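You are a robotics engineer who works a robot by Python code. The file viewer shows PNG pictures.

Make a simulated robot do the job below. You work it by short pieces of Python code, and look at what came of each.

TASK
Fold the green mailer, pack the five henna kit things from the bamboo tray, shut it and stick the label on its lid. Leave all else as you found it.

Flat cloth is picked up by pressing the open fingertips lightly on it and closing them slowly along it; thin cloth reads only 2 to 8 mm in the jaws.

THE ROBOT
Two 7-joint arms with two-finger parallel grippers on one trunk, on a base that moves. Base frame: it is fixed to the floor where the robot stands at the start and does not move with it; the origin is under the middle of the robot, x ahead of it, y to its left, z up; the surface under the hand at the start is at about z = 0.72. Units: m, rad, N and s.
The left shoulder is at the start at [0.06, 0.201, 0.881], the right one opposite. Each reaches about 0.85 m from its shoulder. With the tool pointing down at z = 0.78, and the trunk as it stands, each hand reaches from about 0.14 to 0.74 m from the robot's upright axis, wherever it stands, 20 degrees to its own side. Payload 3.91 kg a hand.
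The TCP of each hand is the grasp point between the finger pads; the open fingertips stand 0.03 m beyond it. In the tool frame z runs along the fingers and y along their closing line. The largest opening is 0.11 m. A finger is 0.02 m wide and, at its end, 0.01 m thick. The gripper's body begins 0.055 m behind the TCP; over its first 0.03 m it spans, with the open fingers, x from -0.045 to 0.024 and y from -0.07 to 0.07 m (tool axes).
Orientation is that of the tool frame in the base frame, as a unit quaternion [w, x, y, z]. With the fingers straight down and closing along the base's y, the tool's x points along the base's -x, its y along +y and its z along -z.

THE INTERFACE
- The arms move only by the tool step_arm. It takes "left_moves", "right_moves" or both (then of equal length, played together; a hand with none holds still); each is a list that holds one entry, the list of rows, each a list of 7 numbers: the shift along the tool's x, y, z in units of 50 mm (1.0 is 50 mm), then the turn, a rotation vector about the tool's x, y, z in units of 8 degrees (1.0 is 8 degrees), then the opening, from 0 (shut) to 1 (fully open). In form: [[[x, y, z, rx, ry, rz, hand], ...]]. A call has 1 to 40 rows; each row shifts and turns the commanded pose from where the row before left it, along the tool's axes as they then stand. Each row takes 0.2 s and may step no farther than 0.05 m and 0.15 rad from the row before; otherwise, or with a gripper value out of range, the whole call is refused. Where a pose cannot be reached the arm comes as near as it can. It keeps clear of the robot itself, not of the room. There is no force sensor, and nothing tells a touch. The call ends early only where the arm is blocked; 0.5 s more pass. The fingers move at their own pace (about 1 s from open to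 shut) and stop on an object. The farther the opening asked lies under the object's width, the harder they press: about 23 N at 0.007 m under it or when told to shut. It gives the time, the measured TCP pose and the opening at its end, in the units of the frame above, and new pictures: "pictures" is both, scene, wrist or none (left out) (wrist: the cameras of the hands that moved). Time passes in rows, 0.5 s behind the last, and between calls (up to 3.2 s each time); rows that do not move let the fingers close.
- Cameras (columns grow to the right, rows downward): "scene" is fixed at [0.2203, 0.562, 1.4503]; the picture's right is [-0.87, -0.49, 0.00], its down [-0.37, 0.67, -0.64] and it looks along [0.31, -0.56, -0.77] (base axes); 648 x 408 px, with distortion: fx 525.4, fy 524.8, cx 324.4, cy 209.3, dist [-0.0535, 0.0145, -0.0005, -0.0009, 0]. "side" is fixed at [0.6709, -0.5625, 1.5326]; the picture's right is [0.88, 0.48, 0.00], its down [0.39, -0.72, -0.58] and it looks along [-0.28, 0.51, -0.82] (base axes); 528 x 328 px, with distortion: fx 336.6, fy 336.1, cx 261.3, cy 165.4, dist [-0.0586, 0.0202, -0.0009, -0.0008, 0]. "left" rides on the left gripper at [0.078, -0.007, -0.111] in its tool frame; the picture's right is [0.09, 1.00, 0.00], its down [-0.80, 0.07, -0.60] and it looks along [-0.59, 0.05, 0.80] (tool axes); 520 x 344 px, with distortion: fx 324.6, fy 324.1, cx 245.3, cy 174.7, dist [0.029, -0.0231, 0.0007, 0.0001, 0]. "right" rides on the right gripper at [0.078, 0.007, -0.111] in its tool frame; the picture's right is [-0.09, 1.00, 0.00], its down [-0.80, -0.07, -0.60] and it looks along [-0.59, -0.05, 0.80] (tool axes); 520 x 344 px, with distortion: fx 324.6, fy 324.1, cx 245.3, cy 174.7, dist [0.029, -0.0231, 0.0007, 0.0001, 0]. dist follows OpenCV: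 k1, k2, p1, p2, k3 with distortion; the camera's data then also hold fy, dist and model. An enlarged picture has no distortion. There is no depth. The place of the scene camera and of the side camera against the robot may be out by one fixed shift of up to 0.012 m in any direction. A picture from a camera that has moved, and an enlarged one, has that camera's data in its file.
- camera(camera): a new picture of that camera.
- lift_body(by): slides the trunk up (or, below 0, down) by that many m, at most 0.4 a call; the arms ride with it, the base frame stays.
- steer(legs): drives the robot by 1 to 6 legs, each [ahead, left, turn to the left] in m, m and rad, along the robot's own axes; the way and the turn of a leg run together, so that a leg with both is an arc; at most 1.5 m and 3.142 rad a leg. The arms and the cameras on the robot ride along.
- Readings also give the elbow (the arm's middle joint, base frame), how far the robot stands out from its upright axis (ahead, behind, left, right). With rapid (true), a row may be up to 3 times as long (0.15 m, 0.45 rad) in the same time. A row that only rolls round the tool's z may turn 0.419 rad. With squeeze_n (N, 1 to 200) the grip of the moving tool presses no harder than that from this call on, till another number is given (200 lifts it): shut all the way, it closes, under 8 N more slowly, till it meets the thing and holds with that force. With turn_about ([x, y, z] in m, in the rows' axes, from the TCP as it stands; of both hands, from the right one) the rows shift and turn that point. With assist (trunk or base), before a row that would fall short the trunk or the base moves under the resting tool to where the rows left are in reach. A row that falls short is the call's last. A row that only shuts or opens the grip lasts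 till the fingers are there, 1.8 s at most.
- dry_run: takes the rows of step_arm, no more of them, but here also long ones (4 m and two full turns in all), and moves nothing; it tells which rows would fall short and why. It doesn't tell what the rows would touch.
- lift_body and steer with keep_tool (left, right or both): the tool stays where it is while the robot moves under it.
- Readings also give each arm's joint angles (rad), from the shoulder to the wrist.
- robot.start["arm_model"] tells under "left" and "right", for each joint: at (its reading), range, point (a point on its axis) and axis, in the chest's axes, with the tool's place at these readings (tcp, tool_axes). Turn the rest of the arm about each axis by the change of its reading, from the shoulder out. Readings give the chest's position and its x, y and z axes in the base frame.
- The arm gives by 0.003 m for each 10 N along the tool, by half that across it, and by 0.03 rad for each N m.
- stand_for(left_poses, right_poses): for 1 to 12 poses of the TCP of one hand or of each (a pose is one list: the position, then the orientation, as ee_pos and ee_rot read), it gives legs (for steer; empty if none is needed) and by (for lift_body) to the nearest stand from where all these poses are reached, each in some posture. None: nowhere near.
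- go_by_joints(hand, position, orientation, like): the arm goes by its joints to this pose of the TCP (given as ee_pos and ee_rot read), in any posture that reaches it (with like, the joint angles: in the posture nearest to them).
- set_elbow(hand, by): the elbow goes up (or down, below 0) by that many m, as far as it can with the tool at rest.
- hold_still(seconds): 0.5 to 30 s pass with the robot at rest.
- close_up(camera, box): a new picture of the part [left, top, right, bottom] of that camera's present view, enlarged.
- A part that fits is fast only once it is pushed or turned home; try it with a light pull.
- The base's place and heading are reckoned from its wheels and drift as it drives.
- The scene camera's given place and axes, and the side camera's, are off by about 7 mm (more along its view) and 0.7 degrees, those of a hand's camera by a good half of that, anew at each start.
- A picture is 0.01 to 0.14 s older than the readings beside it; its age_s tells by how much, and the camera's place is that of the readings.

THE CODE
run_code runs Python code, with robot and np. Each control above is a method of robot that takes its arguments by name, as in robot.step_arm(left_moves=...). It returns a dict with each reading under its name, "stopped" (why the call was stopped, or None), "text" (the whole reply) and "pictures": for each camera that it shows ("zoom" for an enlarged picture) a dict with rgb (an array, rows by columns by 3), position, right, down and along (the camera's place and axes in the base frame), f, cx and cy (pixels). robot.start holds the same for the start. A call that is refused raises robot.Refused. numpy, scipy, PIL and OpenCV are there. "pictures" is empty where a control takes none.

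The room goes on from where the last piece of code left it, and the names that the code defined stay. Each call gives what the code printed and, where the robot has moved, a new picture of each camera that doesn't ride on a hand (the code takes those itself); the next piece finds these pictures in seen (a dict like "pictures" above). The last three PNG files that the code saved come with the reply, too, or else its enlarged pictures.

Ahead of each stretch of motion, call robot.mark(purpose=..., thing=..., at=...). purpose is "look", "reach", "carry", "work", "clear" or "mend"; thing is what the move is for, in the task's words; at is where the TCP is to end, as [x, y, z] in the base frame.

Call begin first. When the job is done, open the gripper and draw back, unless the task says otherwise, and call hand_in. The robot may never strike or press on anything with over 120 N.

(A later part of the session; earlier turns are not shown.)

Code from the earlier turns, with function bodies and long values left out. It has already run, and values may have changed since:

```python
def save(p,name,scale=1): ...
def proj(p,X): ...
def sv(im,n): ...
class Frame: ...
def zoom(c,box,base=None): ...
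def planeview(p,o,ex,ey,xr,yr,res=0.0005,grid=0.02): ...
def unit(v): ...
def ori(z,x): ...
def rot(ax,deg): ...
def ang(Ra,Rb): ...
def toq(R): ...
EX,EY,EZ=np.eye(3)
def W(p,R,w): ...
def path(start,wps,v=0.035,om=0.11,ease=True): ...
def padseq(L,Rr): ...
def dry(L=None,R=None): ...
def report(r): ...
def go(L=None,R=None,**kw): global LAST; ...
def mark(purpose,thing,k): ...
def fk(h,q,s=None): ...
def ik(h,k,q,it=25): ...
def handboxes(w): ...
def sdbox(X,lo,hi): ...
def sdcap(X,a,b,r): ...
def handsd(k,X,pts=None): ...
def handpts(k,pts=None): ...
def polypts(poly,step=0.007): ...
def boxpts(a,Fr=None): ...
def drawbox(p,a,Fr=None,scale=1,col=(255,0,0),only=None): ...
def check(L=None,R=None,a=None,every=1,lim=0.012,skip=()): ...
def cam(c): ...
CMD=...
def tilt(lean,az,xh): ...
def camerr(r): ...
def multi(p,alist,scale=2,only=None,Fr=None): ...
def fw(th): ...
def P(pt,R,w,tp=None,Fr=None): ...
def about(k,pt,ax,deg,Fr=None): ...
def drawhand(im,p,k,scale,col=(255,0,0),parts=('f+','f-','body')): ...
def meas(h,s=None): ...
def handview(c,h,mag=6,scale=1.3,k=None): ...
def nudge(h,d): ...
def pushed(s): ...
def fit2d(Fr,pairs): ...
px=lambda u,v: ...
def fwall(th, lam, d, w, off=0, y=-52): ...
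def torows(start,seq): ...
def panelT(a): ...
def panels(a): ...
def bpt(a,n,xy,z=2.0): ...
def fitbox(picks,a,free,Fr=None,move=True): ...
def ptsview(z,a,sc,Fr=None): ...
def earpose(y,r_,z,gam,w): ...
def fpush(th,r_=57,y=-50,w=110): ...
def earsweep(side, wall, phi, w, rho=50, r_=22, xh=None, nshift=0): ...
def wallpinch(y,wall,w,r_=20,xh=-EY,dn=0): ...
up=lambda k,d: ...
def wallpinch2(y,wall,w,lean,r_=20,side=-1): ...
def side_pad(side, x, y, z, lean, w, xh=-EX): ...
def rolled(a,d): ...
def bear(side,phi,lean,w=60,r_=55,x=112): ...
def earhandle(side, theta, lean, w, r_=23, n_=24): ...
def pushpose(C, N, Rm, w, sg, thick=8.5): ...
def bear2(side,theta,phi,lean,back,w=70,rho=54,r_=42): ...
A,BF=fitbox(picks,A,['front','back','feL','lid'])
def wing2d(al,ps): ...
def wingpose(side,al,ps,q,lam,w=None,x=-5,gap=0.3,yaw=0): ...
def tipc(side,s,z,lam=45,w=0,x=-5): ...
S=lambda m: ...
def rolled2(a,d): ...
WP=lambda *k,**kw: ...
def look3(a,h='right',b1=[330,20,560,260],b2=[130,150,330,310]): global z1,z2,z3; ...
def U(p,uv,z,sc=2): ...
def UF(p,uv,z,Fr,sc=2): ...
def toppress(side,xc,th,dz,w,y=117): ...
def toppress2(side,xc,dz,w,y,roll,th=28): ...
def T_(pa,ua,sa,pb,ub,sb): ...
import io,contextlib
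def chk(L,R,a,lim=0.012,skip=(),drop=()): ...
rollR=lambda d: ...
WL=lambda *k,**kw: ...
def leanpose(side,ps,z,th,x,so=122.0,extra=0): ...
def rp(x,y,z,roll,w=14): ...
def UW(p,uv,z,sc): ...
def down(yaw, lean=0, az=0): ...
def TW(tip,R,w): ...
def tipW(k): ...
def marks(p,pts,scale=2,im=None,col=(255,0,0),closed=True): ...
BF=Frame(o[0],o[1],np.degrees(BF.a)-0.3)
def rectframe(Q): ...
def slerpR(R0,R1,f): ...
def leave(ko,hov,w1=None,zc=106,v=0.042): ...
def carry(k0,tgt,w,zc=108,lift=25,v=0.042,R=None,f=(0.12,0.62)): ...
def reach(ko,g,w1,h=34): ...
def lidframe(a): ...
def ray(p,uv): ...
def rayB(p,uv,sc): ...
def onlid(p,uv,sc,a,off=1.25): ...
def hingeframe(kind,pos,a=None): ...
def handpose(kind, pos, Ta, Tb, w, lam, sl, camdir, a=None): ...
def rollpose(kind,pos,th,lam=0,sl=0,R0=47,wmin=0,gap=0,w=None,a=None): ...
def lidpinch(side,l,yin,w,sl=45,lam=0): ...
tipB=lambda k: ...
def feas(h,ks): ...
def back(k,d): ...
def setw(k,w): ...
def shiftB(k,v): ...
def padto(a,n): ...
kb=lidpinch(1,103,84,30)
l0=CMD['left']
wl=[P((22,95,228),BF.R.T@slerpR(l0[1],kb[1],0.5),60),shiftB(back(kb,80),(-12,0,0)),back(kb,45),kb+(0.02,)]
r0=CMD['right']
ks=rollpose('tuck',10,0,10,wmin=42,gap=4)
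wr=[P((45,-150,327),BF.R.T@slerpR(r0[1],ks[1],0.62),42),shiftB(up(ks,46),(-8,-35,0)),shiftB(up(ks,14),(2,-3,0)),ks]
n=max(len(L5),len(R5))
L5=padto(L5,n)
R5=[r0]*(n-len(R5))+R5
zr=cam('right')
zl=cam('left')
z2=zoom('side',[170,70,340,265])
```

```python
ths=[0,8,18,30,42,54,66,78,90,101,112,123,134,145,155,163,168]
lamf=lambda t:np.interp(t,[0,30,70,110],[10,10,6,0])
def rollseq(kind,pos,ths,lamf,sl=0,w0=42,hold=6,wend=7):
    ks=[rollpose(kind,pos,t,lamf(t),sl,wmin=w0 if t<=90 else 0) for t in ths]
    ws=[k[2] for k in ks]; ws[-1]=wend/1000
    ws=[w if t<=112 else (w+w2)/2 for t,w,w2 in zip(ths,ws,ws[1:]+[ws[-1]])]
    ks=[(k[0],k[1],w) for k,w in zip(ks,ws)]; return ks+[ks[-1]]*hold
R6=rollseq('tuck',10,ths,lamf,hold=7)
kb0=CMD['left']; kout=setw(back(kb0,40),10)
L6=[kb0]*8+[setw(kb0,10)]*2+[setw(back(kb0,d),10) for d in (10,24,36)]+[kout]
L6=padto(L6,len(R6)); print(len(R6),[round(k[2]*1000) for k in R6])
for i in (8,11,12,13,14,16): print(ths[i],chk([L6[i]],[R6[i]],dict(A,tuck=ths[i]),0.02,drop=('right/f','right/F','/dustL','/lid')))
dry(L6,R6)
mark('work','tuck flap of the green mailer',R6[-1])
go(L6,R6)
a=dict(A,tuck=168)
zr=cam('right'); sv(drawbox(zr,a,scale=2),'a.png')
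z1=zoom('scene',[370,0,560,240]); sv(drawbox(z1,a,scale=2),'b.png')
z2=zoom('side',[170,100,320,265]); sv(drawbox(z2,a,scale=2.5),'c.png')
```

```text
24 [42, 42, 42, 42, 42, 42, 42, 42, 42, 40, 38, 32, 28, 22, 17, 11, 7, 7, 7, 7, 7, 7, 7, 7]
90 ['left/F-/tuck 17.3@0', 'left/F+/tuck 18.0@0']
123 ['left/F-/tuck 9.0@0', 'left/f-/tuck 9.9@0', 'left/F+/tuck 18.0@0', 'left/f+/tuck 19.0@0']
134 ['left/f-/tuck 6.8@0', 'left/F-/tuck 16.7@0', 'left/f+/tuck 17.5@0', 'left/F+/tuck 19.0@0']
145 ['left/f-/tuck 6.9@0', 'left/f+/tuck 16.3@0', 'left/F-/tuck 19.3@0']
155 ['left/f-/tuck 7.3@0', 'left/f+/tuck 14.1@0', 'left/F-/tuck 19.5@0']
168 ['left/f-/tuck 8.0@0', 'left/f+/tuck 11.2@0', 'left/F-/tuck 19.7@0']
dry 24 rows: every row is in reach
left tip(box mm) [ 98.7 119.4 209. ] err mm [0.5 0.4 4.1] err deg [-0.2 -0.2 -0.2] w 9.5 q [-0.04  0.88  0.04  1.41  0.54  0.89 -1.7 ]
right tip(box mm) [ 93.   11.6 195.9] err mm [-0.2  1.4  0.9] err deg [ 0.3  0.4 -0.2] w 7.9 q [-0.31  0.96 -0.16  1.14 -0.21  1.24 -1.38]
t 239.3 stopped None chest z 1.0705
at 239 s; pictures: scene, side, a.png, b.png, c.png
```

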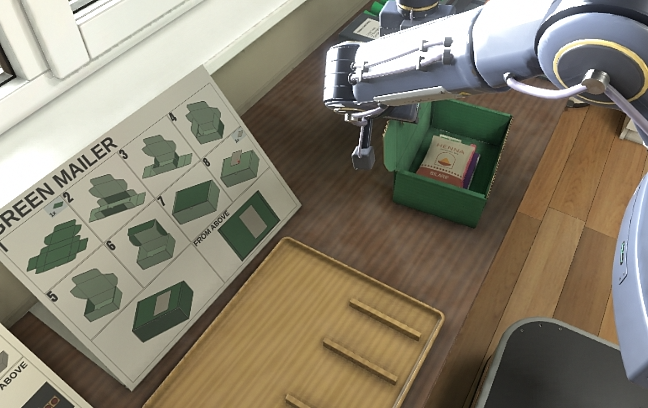

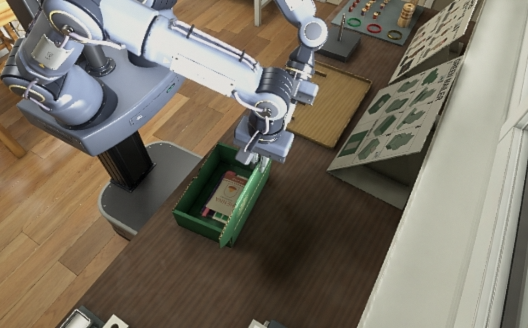

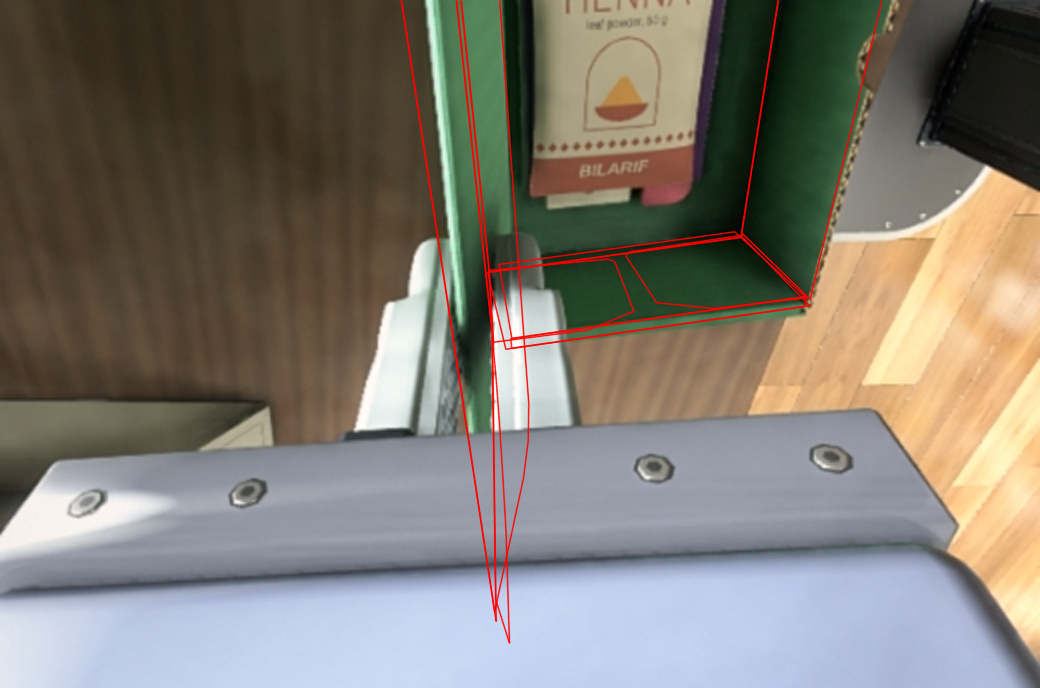

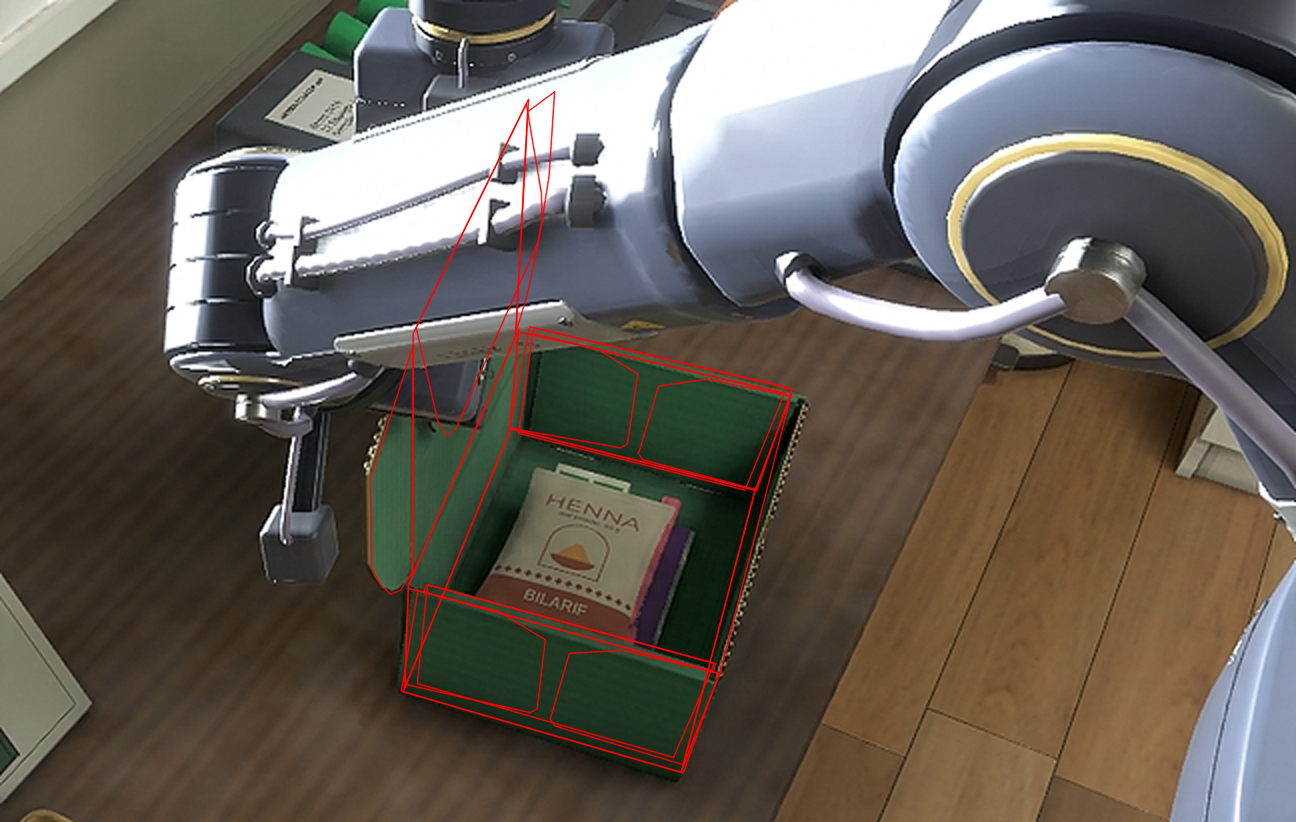

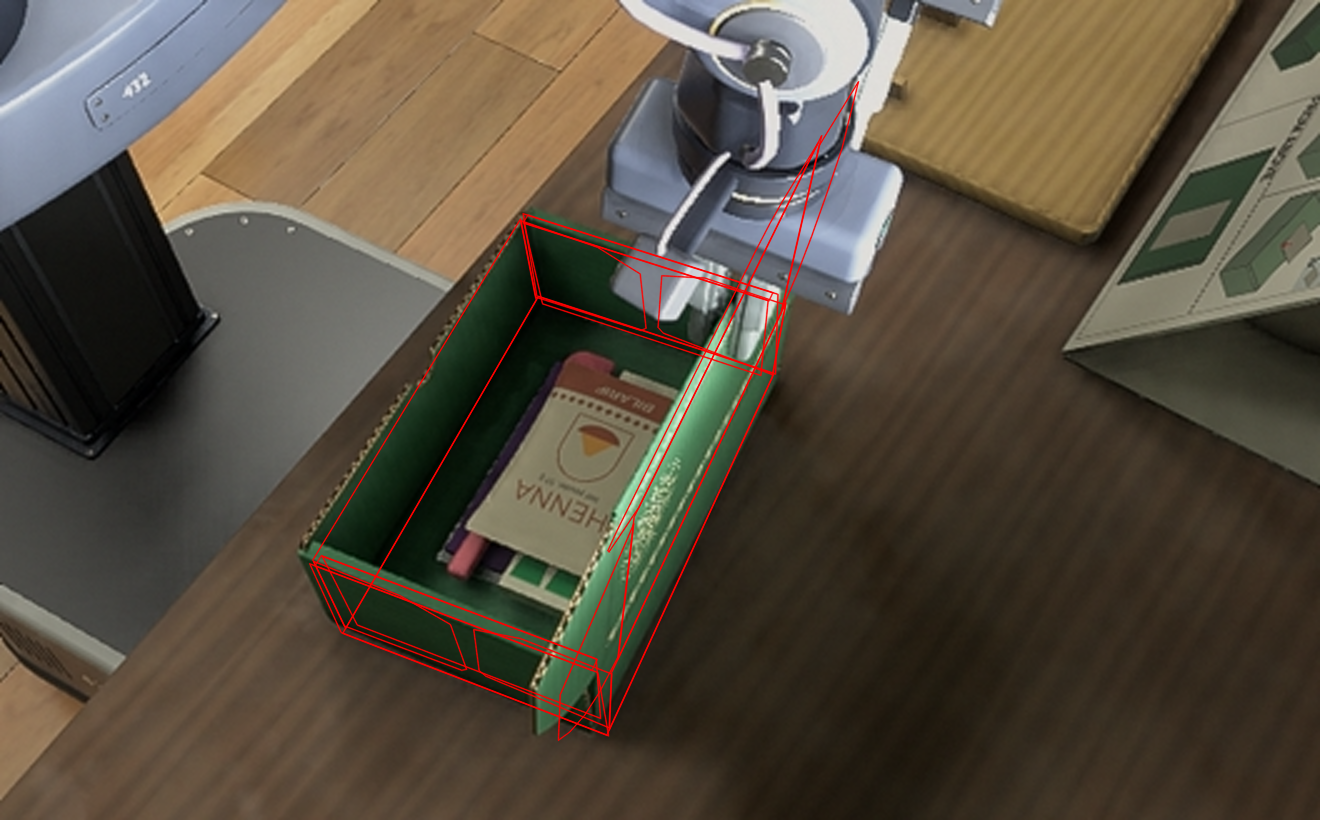

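```python
from scipy.optimize import least_squares
def fitpose(picks,a,free=(),Fr=None):
    # picks: (pic, scale, f(a)->box point mm, pixel)
    Fr=Fr or BF
    def mk(v): return Frame(Fr.o[0]+v[0]/1000,Fr.o[1]+v[1]/1000,np.degrees(Fr.a)+v[2]),dict(a,**{k:a[k]+d for k,d in zip(free,v[3:])})
    def res(v):
        F,b=mk(v); return np.concatenate([np.array(proj(p,F.w(np.array(f(b) if callable(f) else f,float)/1000))).reshape(-1)[:2]*s-np.array(uv) for p,s,f,uv in picks])
    r=least_squares(res,np.zeros(3+len(free)),diff_step=None,x_scale=1.0); F,b=mk(r.x); print(np.round(r.x,2),np.round(r.fun,1)); return F,b
def lidpt(l,y,d=0): 
    def f(a):
        H,u,n=lidframe(a); return H+l*u+y*EY+d*n
    return f
def dustpt(s,l,d):
    def f(a):
        H,u,n=lidframe(a); t=np.radians(a.get('dustL' if s>0 else 'dustR',0)); return H+l*u+s*(109.5+d*np.cos(t))*EY+d*np.sin(t)*n
    return f
def tuckpt(d,y):
    def f(a):
        H,u,n=lidframe(a); t=np.radians(a.get('tuck',0)); return H+(152+d*np.cos(t))*u+y*EY+d*np.sin(t)*n
    return f
zc_=zoom('side',[168,195,250,260]); save(zc_,'a.png',2.5)
zb_=zoom('scene',[375,100,525,235]); save(zb_,'b.png',2)
```

```text
at 239 s; pictures: a.png, b.png
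```

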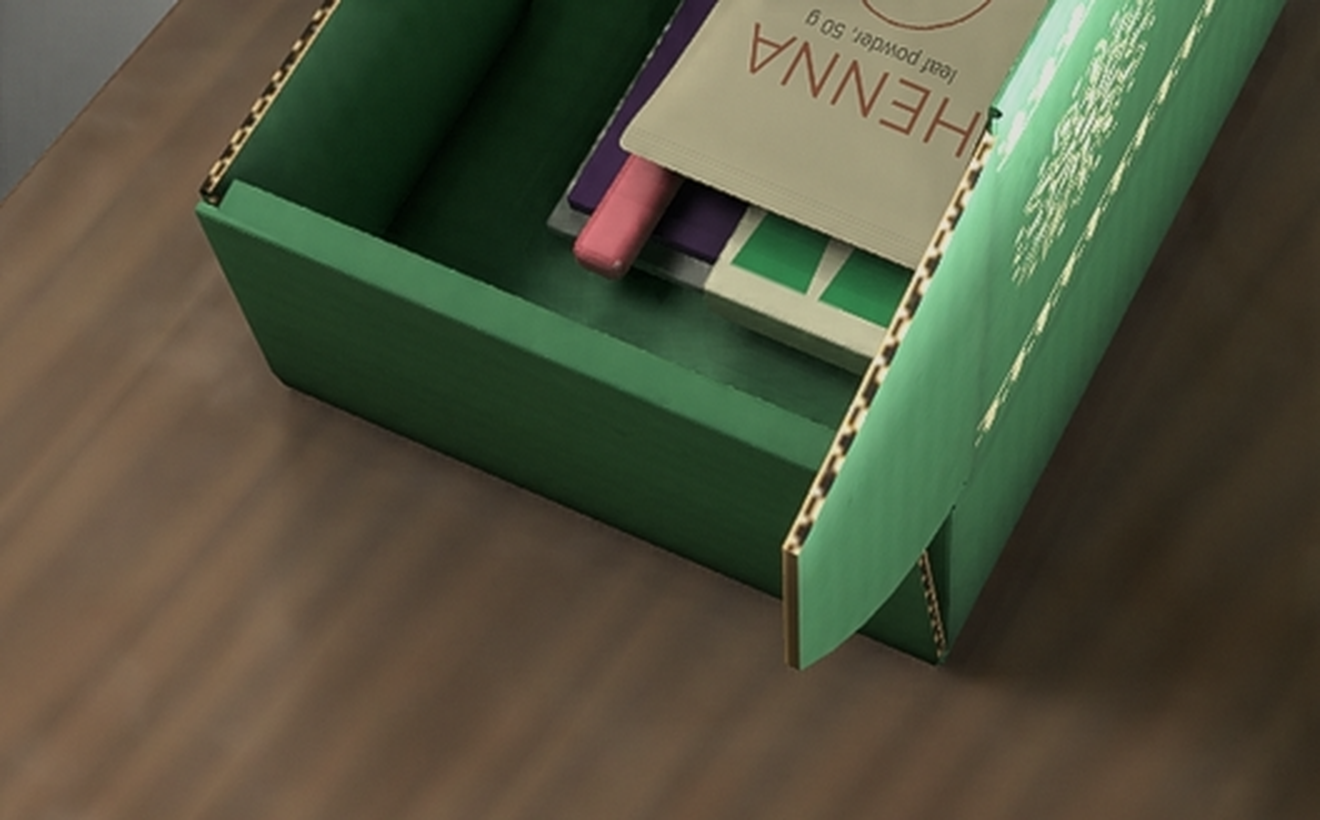

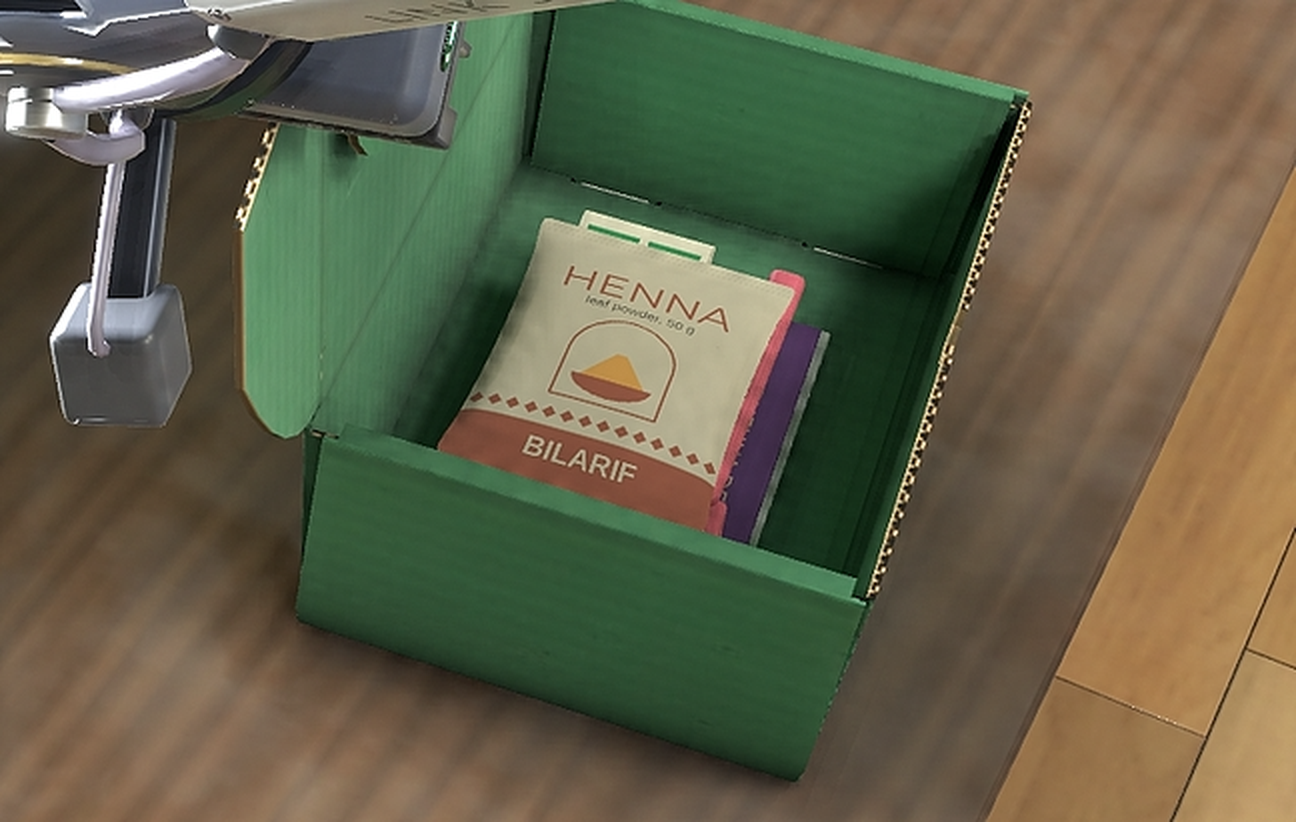

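```python
picks=[(zc_,2.5,(-78.7,-121.5,79.5),(197,208)),(zc_,2.5,(-78,-121.2,1),(285,385)),(zc_,2.5,(78,-121.2,1),(938,665)),(zc_,2.5,dustpt(-1,120.5,68.8),(791,551)),(zc_,2.5,dustpt(-1,67,68.8),(792,667)),
       (zb_,2,(78,121.2,1),(298,621)),(zb_,2,(-78,121.2,1),(798,782)),(zb_,2,(-78.7,121.5,79.5),(866,606)),(zb_,2,(-78.7,-121.5,79.5),(1028,92)),(zb_,2,dustpt(1,120.5,68.8),(240,228)),(zb_,2,dustpt(1,67,68.8),(240,388))]
F2,a2=fitpose(picks,A,('lid',)); print(F2.o,np.degrees(F2.a),a2['lid'])
```

```text
[-3.25  1.32 -2.09  0.38] [-1.2 -0.6 -5.1 -3.6  1.9 -0.3  0.1 -1.2  1.1 -1.8  0.1 -3.8  0.3 -4.8 -1.2 -3.8 -2.4 -2.4 -1.3  2.3  0.6  0.1]
[ 0.3541 -0.2003  0.718 ] 5.123217834269551 -1.1228130336066138
at 239 s; pictures: none, as the robot has not moved
```

```python
BF=F2; A['lid']=-1.2; A['tuck']=100
r0=CMD['right']
rev=[setw(r0,20),setw(rollpose('tuck',9,152),32),setw(rollpose('tuck',9,130),42),setw(rollpose('tuck',9,108),46)]
kd=rollpose('dustR',92,0,12,40,wmin=42,gap=4)
top=handpose('tuck',-15,-20,40,46,0,0,-EY)
H_,u_,n_=lidframe(A)
wr=[top,P(H_+176*u_-120*EY-8*n_,BF.R.T@slerpR(top[1],kd[1],0.55),44),shiftB(kd,u_*62-n_*4+EY*0),kd]
R7=rev+path(rev[-1],wr,v=0.035)
kb=lidpinch(1,103,84,10)
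L7=[CMD['left']]*4+[setw(back(kb,d),10) for d in (30,16,5,0)]+[setw(kb,0)]; L7=padto(L7,len(R7))
print(len(R7),[tipB(k).round().tolist() for k in R7])
check(L7[4:],R7[4:],A,1,0.015); dry(L7,R7)
lamd=lambda t:np.interp(t,[0,30,70,110],[12,12,7,0])
R8=rollseq('dustR',92,ths,lamd,sl=40,hold=2)
for i in (0,3,6,8,11,14,16): print(ths[i],tipB(R8[i]),round(R8[i][2]*1000),chk([L7[-1]],[R8[i]],dict(A,dustR=ths[i]),0.02,drop=('left/',)))
print(feas('right',R7+R8))
```

```text
16 [[96.0, 12.0, 194.0], [88.0, 9.0, 198.0], [84.0, 9.0, 208.0], [82.0, 9.0, 221.0], [85.0, -10.0, 250.0], [88.0, -33.0, 252.0], [93.0, -56.0, 252.0], [98.0, -80.0, 252.0], [103.0, -101.0, 252.0], [110.0, -119.0, 253.0], [120.0, -134.0, 252.0], [132.0, -149.0, 246.0], [143.0, -161.0, 236.0], [148.0, -166.0, 222.0], [144.0, -167.0, 190.0], [138.0, -167.0, 160.0]]
rows 12 joint margin {'left': [np.float64(1.08), 2, 11], 'right': [np.float64(0.4), 6, 9]} end q {'left': [-0.07, 0.98, 0.06, 1.36, 0.54, 0.84, -1.71], 'right': [0.46, 1.17, 0.12, 0.67, 0.36, 1.5, -1.87]}
  near: left/f+/lid -0.0@4, left/F-/dustL -0.0@4, left/F+/lid -0.0@4, left/f-/lid -0.0@4, left/F-/lid -0.0@4, left/F+/dustL -0.0@4, left/f+/dustL 0.5@4, left/f-/dustL 0.5@4, right/F+/dustR 5.4@11, right/f+/dustR 10.4@11, left/F-/tuck 14.7@1
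dry 16 rows: every row is in reach
0 [ 133.6 -166.6  159.9] 42 ['right/F+/dustR 1.5@0', 'right/f+/dustR 6.5@0']
30 [ 100.7 -161.9  163.5] 42 ['right/F+/dustR 1.4@0', 'right/f+/dustR 2.5@0']
66 [  79.8 -137.6  165.8] 42 ['right/f+/dustR 1.7@0', 'right/F+/dustR 8.7@0']
90 [  75.7 -117.5  166.2] 42 ['right/f+/dustR 2.5@0', 'right/f-/lid 5.2@0', 'right/f-/dustR 5.6@0', 'right/F+/dustR 14.1@0', 'right/F-/lid 17.4@0', 'right/F-/dustR 18.0@0']
123 [ 77.8 -94.9 166. ] 32 ['right/F-/dustR 0.8@0', 'right/f-/dustR 0.8@0', 'right/F-/lid 0.8@0', 'right/f-/lid 0.8@0', 'right/f+/dustR 2.7@0', 'right/F+/dustR 12.4@0']
155 [ 85.4 -80.5 165.2] 17 ['right/F-/dustR 0.7@0', 'right/F-/lid 0.7@0', 'right/f-/lid 0.7@0', 'right/f+/dustR 1.4@0', 'right/f-/dustR 5.8@0', 'right/F+/dustR 6.2@0', 'right/F+/lid 16.0@0', 'right/f+/lid 16.0@0']
168 [ 89.5 -77.5 164.7] 7 ['right/F-/lid -0.1@0', 'right/F-/dustR -0.1@0', 'right/f-/lid -0.1@0', 'right/f+/dustR 0.3@0', 'right/F+/dustR 2.2@0', 'right/f-/dustR 2.4@0', 'right/F+/lid 7.1@0', 'right/f+/lid 7.1@0', 'right/F+/tuck 19.5@0', 'right/body/lid 20.0@0']
rows 35 joint margin {'left': [np.float64(1.12), 6, 0], 'right': [np.float64(0.4), 6, 13]} end q {'left': [-0.05, 0.89, 0.04, 1.4, 0.54, 0.89, -1.69], 'right': [0.4, 1.05, 0.2, 1.02, 0.29, 1.38, -1.96]}
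at 239 s; pictures: scene, side
```

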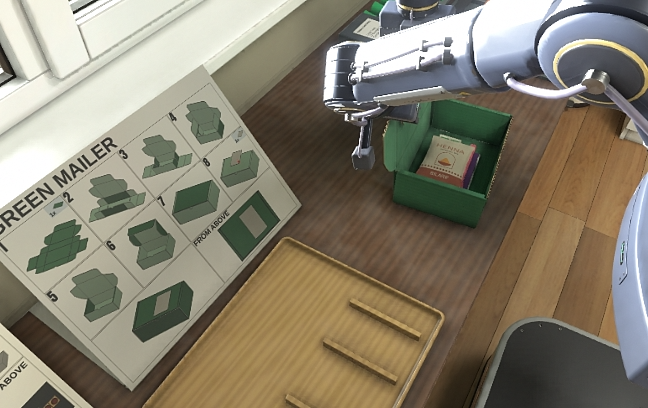

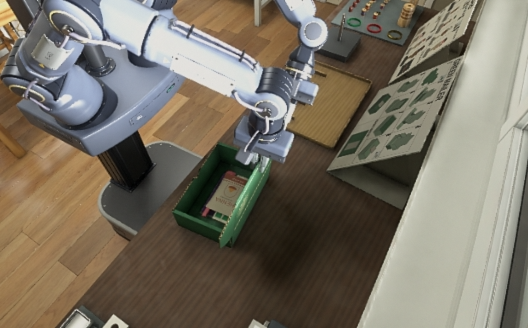

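```python
L7=[CMD['left']]*6+[setw(back(kb,d),10) for d in (30,16,5,0)]+[setw(kb,0)]; L7=padto(L7,len(R7))
mark('reach','right dust flap of the green mailer',kd)
go(L7,R7)
zr=cam('right'); sv(drawbox(zr,A,scale=2),'a.png')
zl=cam('left'); sv(drawbox(zl,A,scale=2),'b.png')
z2=zoom('side',[170,100,320,265]); sv(drawbox(z2,A,scale=2.5),'c.png')
```

```text
left tip(box mm) [ 96.2  91.2 180.1] err mm [1.8 0.5 3.2] err deg [-0.1 -0.1 -0.2] w 2.6 q [-0.07  0.96  0.06  1.37  0.54  0.85 -1.71]
right tip(box mm) [ 137.9 -167.6  159.4] err mm [ 0.6 -0.  -1.1] err deg [0.1 0.2 0.2] w 41.8 q [ 0.45  1.16  0.09  0.69  0.39  1.5  -1.88]
t 244.1 stopped None chest z 1.0688
at 244 s; pictures: scene, side, a.png, b.png, c.png
```

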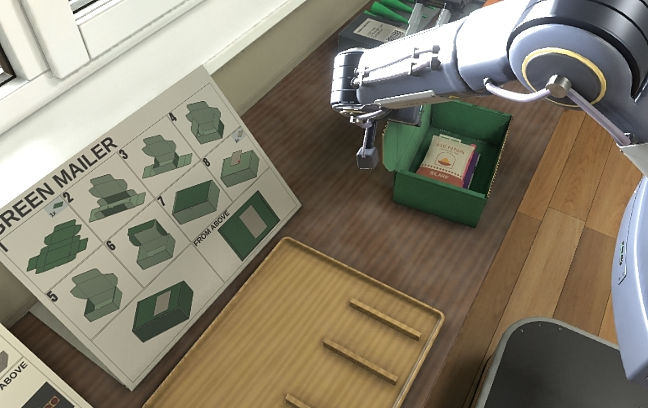

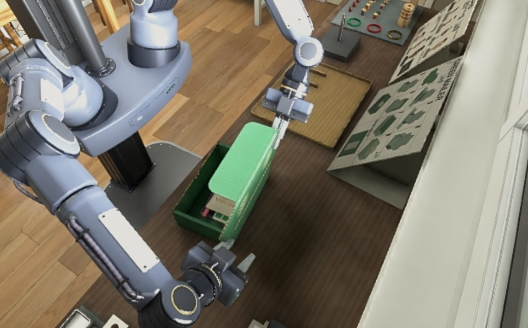

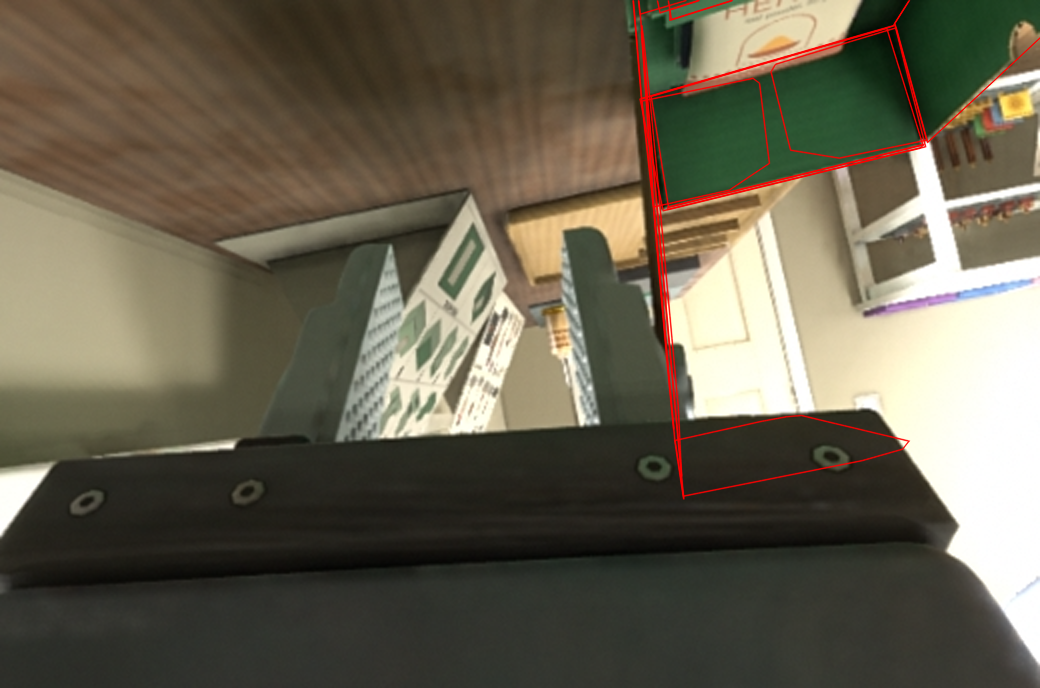

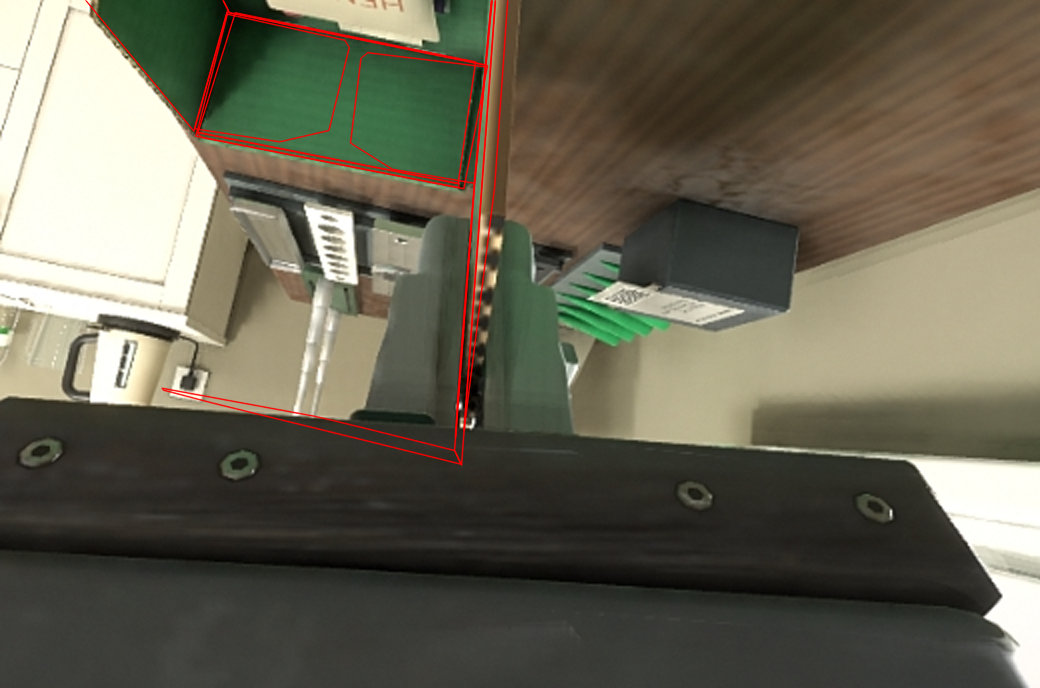

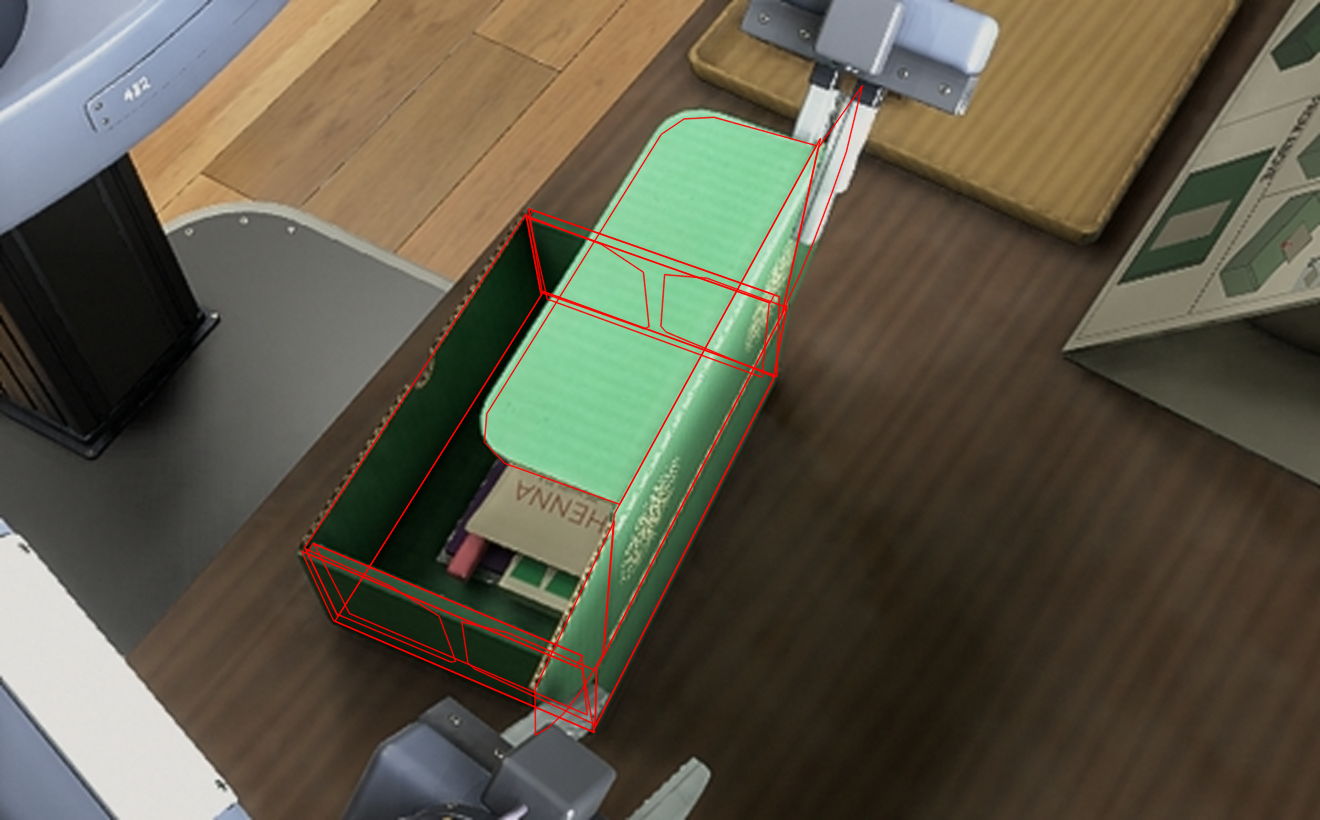

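```python
A['tuck']=92
R8=rollseq('dustR',92,ths,lamd,sl=40,hold=0)
kb0=CMD['left']; kdl=rollpose('dustL',92,0,12,40,wmin=42,gap=4)
o1=setw(kb0,11)
wl=[setw(back(kb0,50),16),setw(shiftB(back(kb0,84),(6,0,0)),34),shiftB(kdl,u_*58-n_*2),kdl]
L8=[kb0]*11+[o1,o1]+path(o1,wl,v=0.035); R8=padto(R8,len(L8))
print(len(L8),[tipB(k).round().tolist() for k in L8[12:]],[round(k[2]*1000) for k in L8[12:]])
check(L8[13:],R8[13:],dict(A,dustR=168),1,0.012); dry(L8,R8)
```

```text
20 [[94.0, 90.0, 176.0], [96.0, 109.0, 195.0], [100.0, 134.0, 220.0], [110.0, 152.0, 235.0], [130.0, 162.0, 229.0], [146.0, 166.0, 218.0], [143.0, 167.0, 189.0], [138.0, 167.0, 160.0]] [11, 14, 22, 35, 38, 42, 42, 42]
rows 7 joint margin {'left': [np.float64(0.98), 6, 2], 'right': [np.float64(0.62), 6, 0]} end q {'left': [0.13, 0.96, 0.08, 1.39, 0.64, 0.78, -1.8], 'right': [0.37, 1.04, 0.12, 1.03, 0.35, 1.39, -1.99]}
  near: right/F-/lid -0.1@3, right/F-/dustR -0.1@3, right/f-/lid -0.1@3, right/f+/dustR 0.3@3, right/F+/dustR 2.2@3, right/f-/dustR 2.4@3, left/F-/dustL 5.4@6, left/f+/lid 6.9@0, left/f+/dustL 6.9@0, left/F+/dustL 6.9@0, right/F+/lid 7.1@3, right/f+/lid 7.1@3, left/f-/dustL 7.2@0, left/f-/lid 7.2@0, left/F+/lid 8.9@0, left/F-/lid 9.1@0
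dry 20 rows: every row is in reach
at 244 s; pictures: scene, side
```

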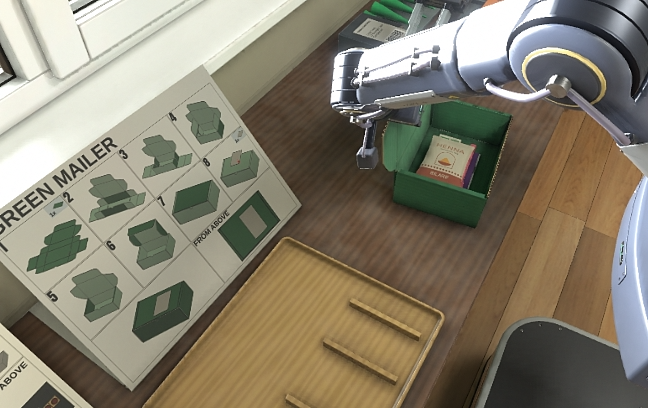

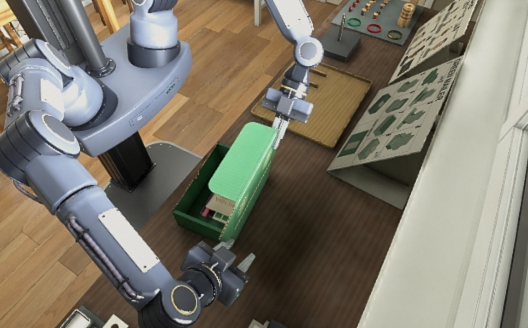

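```python
kdl=rollpose('dustL',92,0,12,40,wmin=42,gap=7)
wl=[setw(back(kb0,50),16),setw(shiftB(back(kb0,84),(6,0,0)),34),shiftB(kdl,u_*58-n_*2),kdl]
L8=[kb0]*12+[o1,o1]+path(o1,wl,v=0.035); R8=padto(R8,len(L8))
R8=[k if i<16 else setw(k,3) for i,k in enumerate(R8)]
mark('work','right dust flap of the green mailer',R8[-1])
go(L8,R8)
a=dict(A,dustR=170)
zr=cam('right'); sv(drawbox(zr,a,scale=2),'a.png')
zl=cam('left'); sv(drawbox(zl,a,scale=2),'b.png')
z2=zoom('side',[170,100,320,265]); sv(drawbox(z2,a,scale=2.5),'c.png')
```

```text
left tip(box mm) [142.4 168.3 162.7] err mm [2.  0.7 2.5] err deg [-0.2 -0.2 -0.1] w 41.7 q [ 0.13  0.96  0.08  1.38  0.65  0.79 -1.81]
right tip(box mm) [ 89.7 -77.1 164.1] err mm [ 0.2  1.5 -1.7] err deg [0.3 0.1 0.1] w 4.1 q [ 0.37  1.04  0.14  1.03  0.34  1.38 -1.98]
t 248.8 stopped None chest z 1.0705
at 249 s; pictures: scene, side, a.png, b.png, c.png
```

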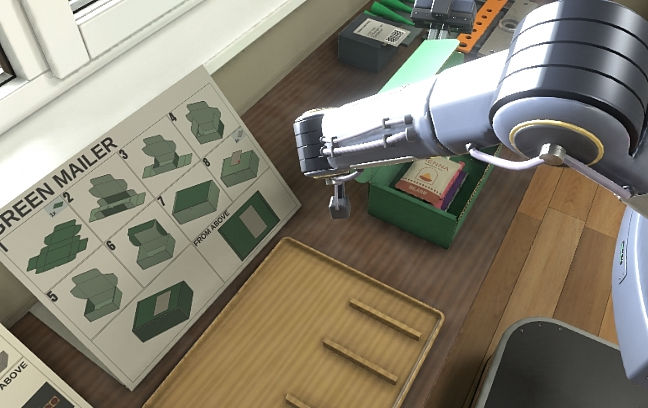

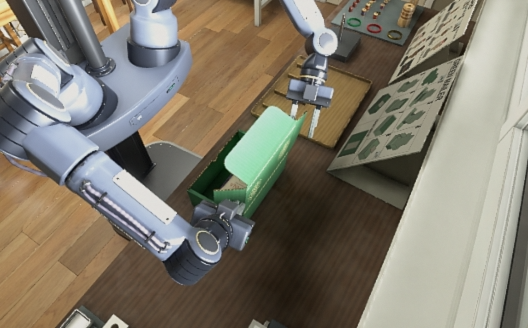

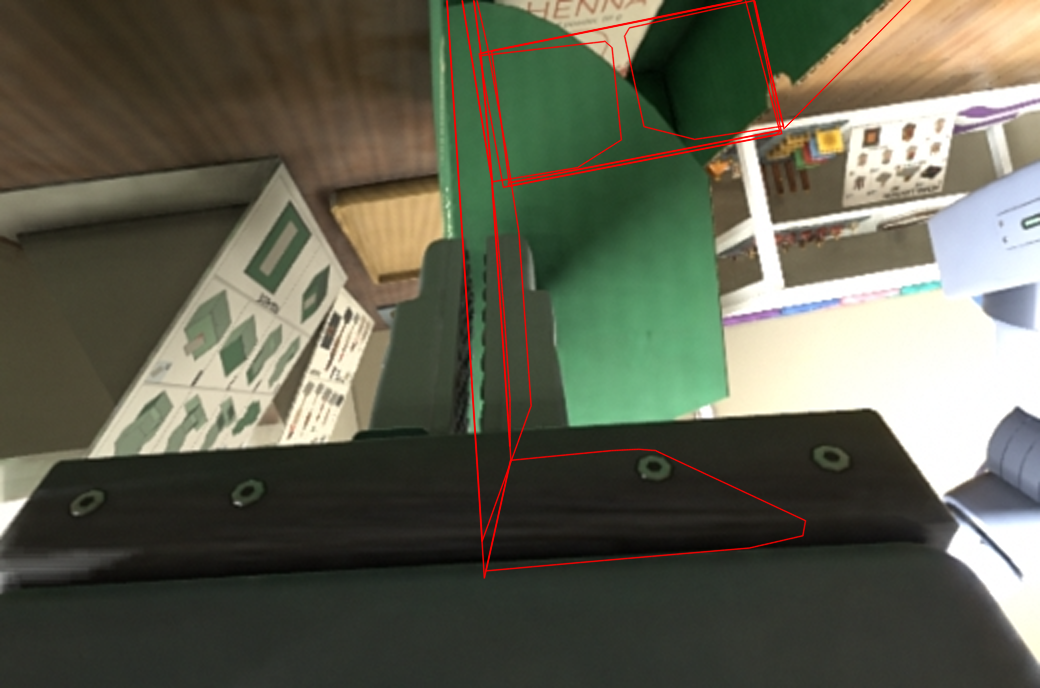

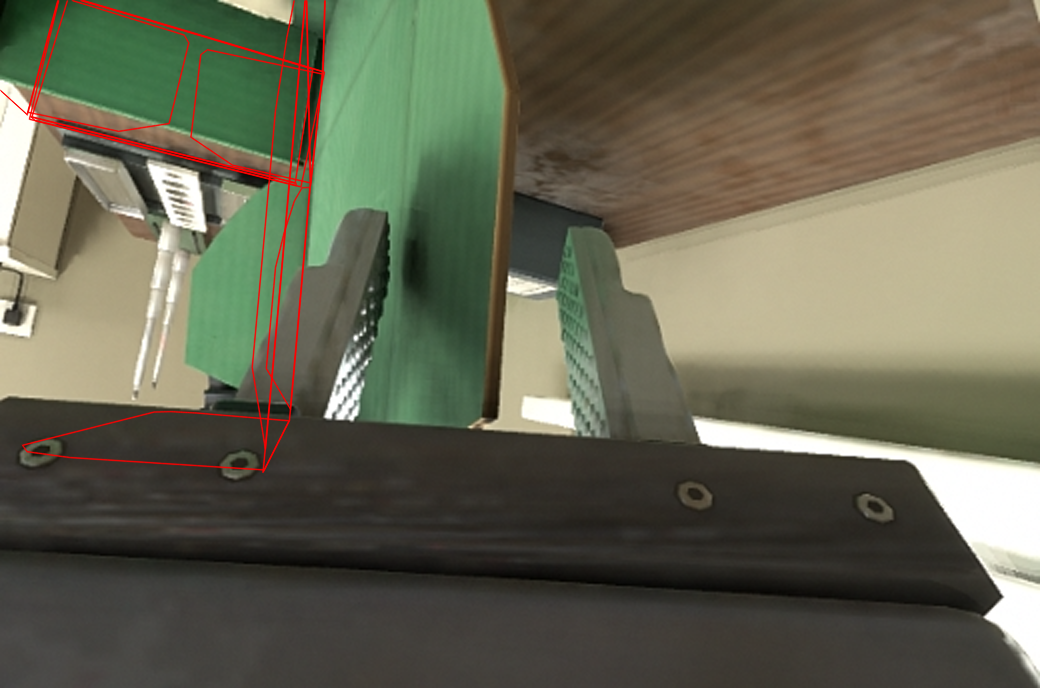

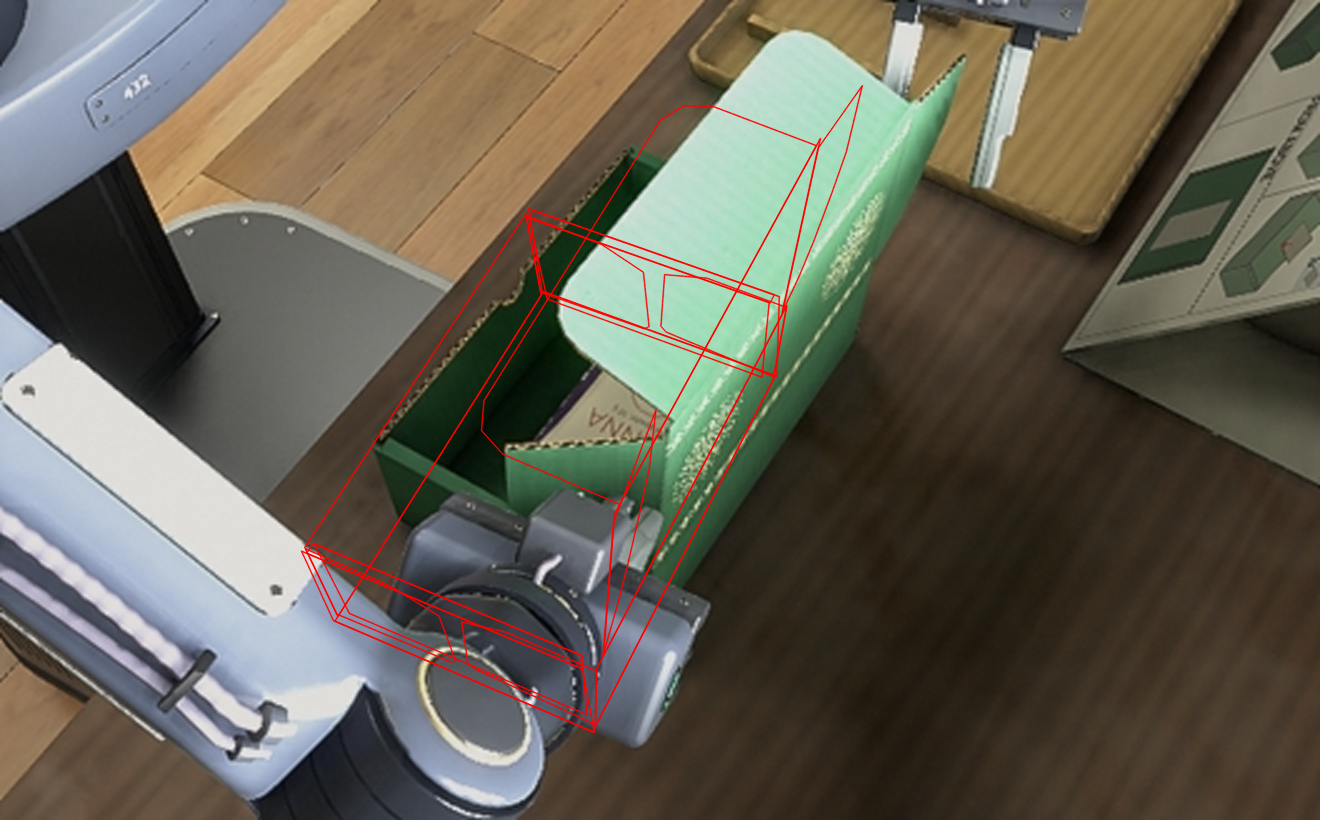

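```python
zc_=zoom('side',[180,100,320,225]); save(zc_,'a.png',2.5)
zb_=zoom('scene',[345,120,520,260]); save(zb_,'b.png',2)
za_=zoom('scene',[380,0,520,110]); save(za_,'c.png',2)
```

```text
at 249 s; pictures: a.png, b.png, c.png
```

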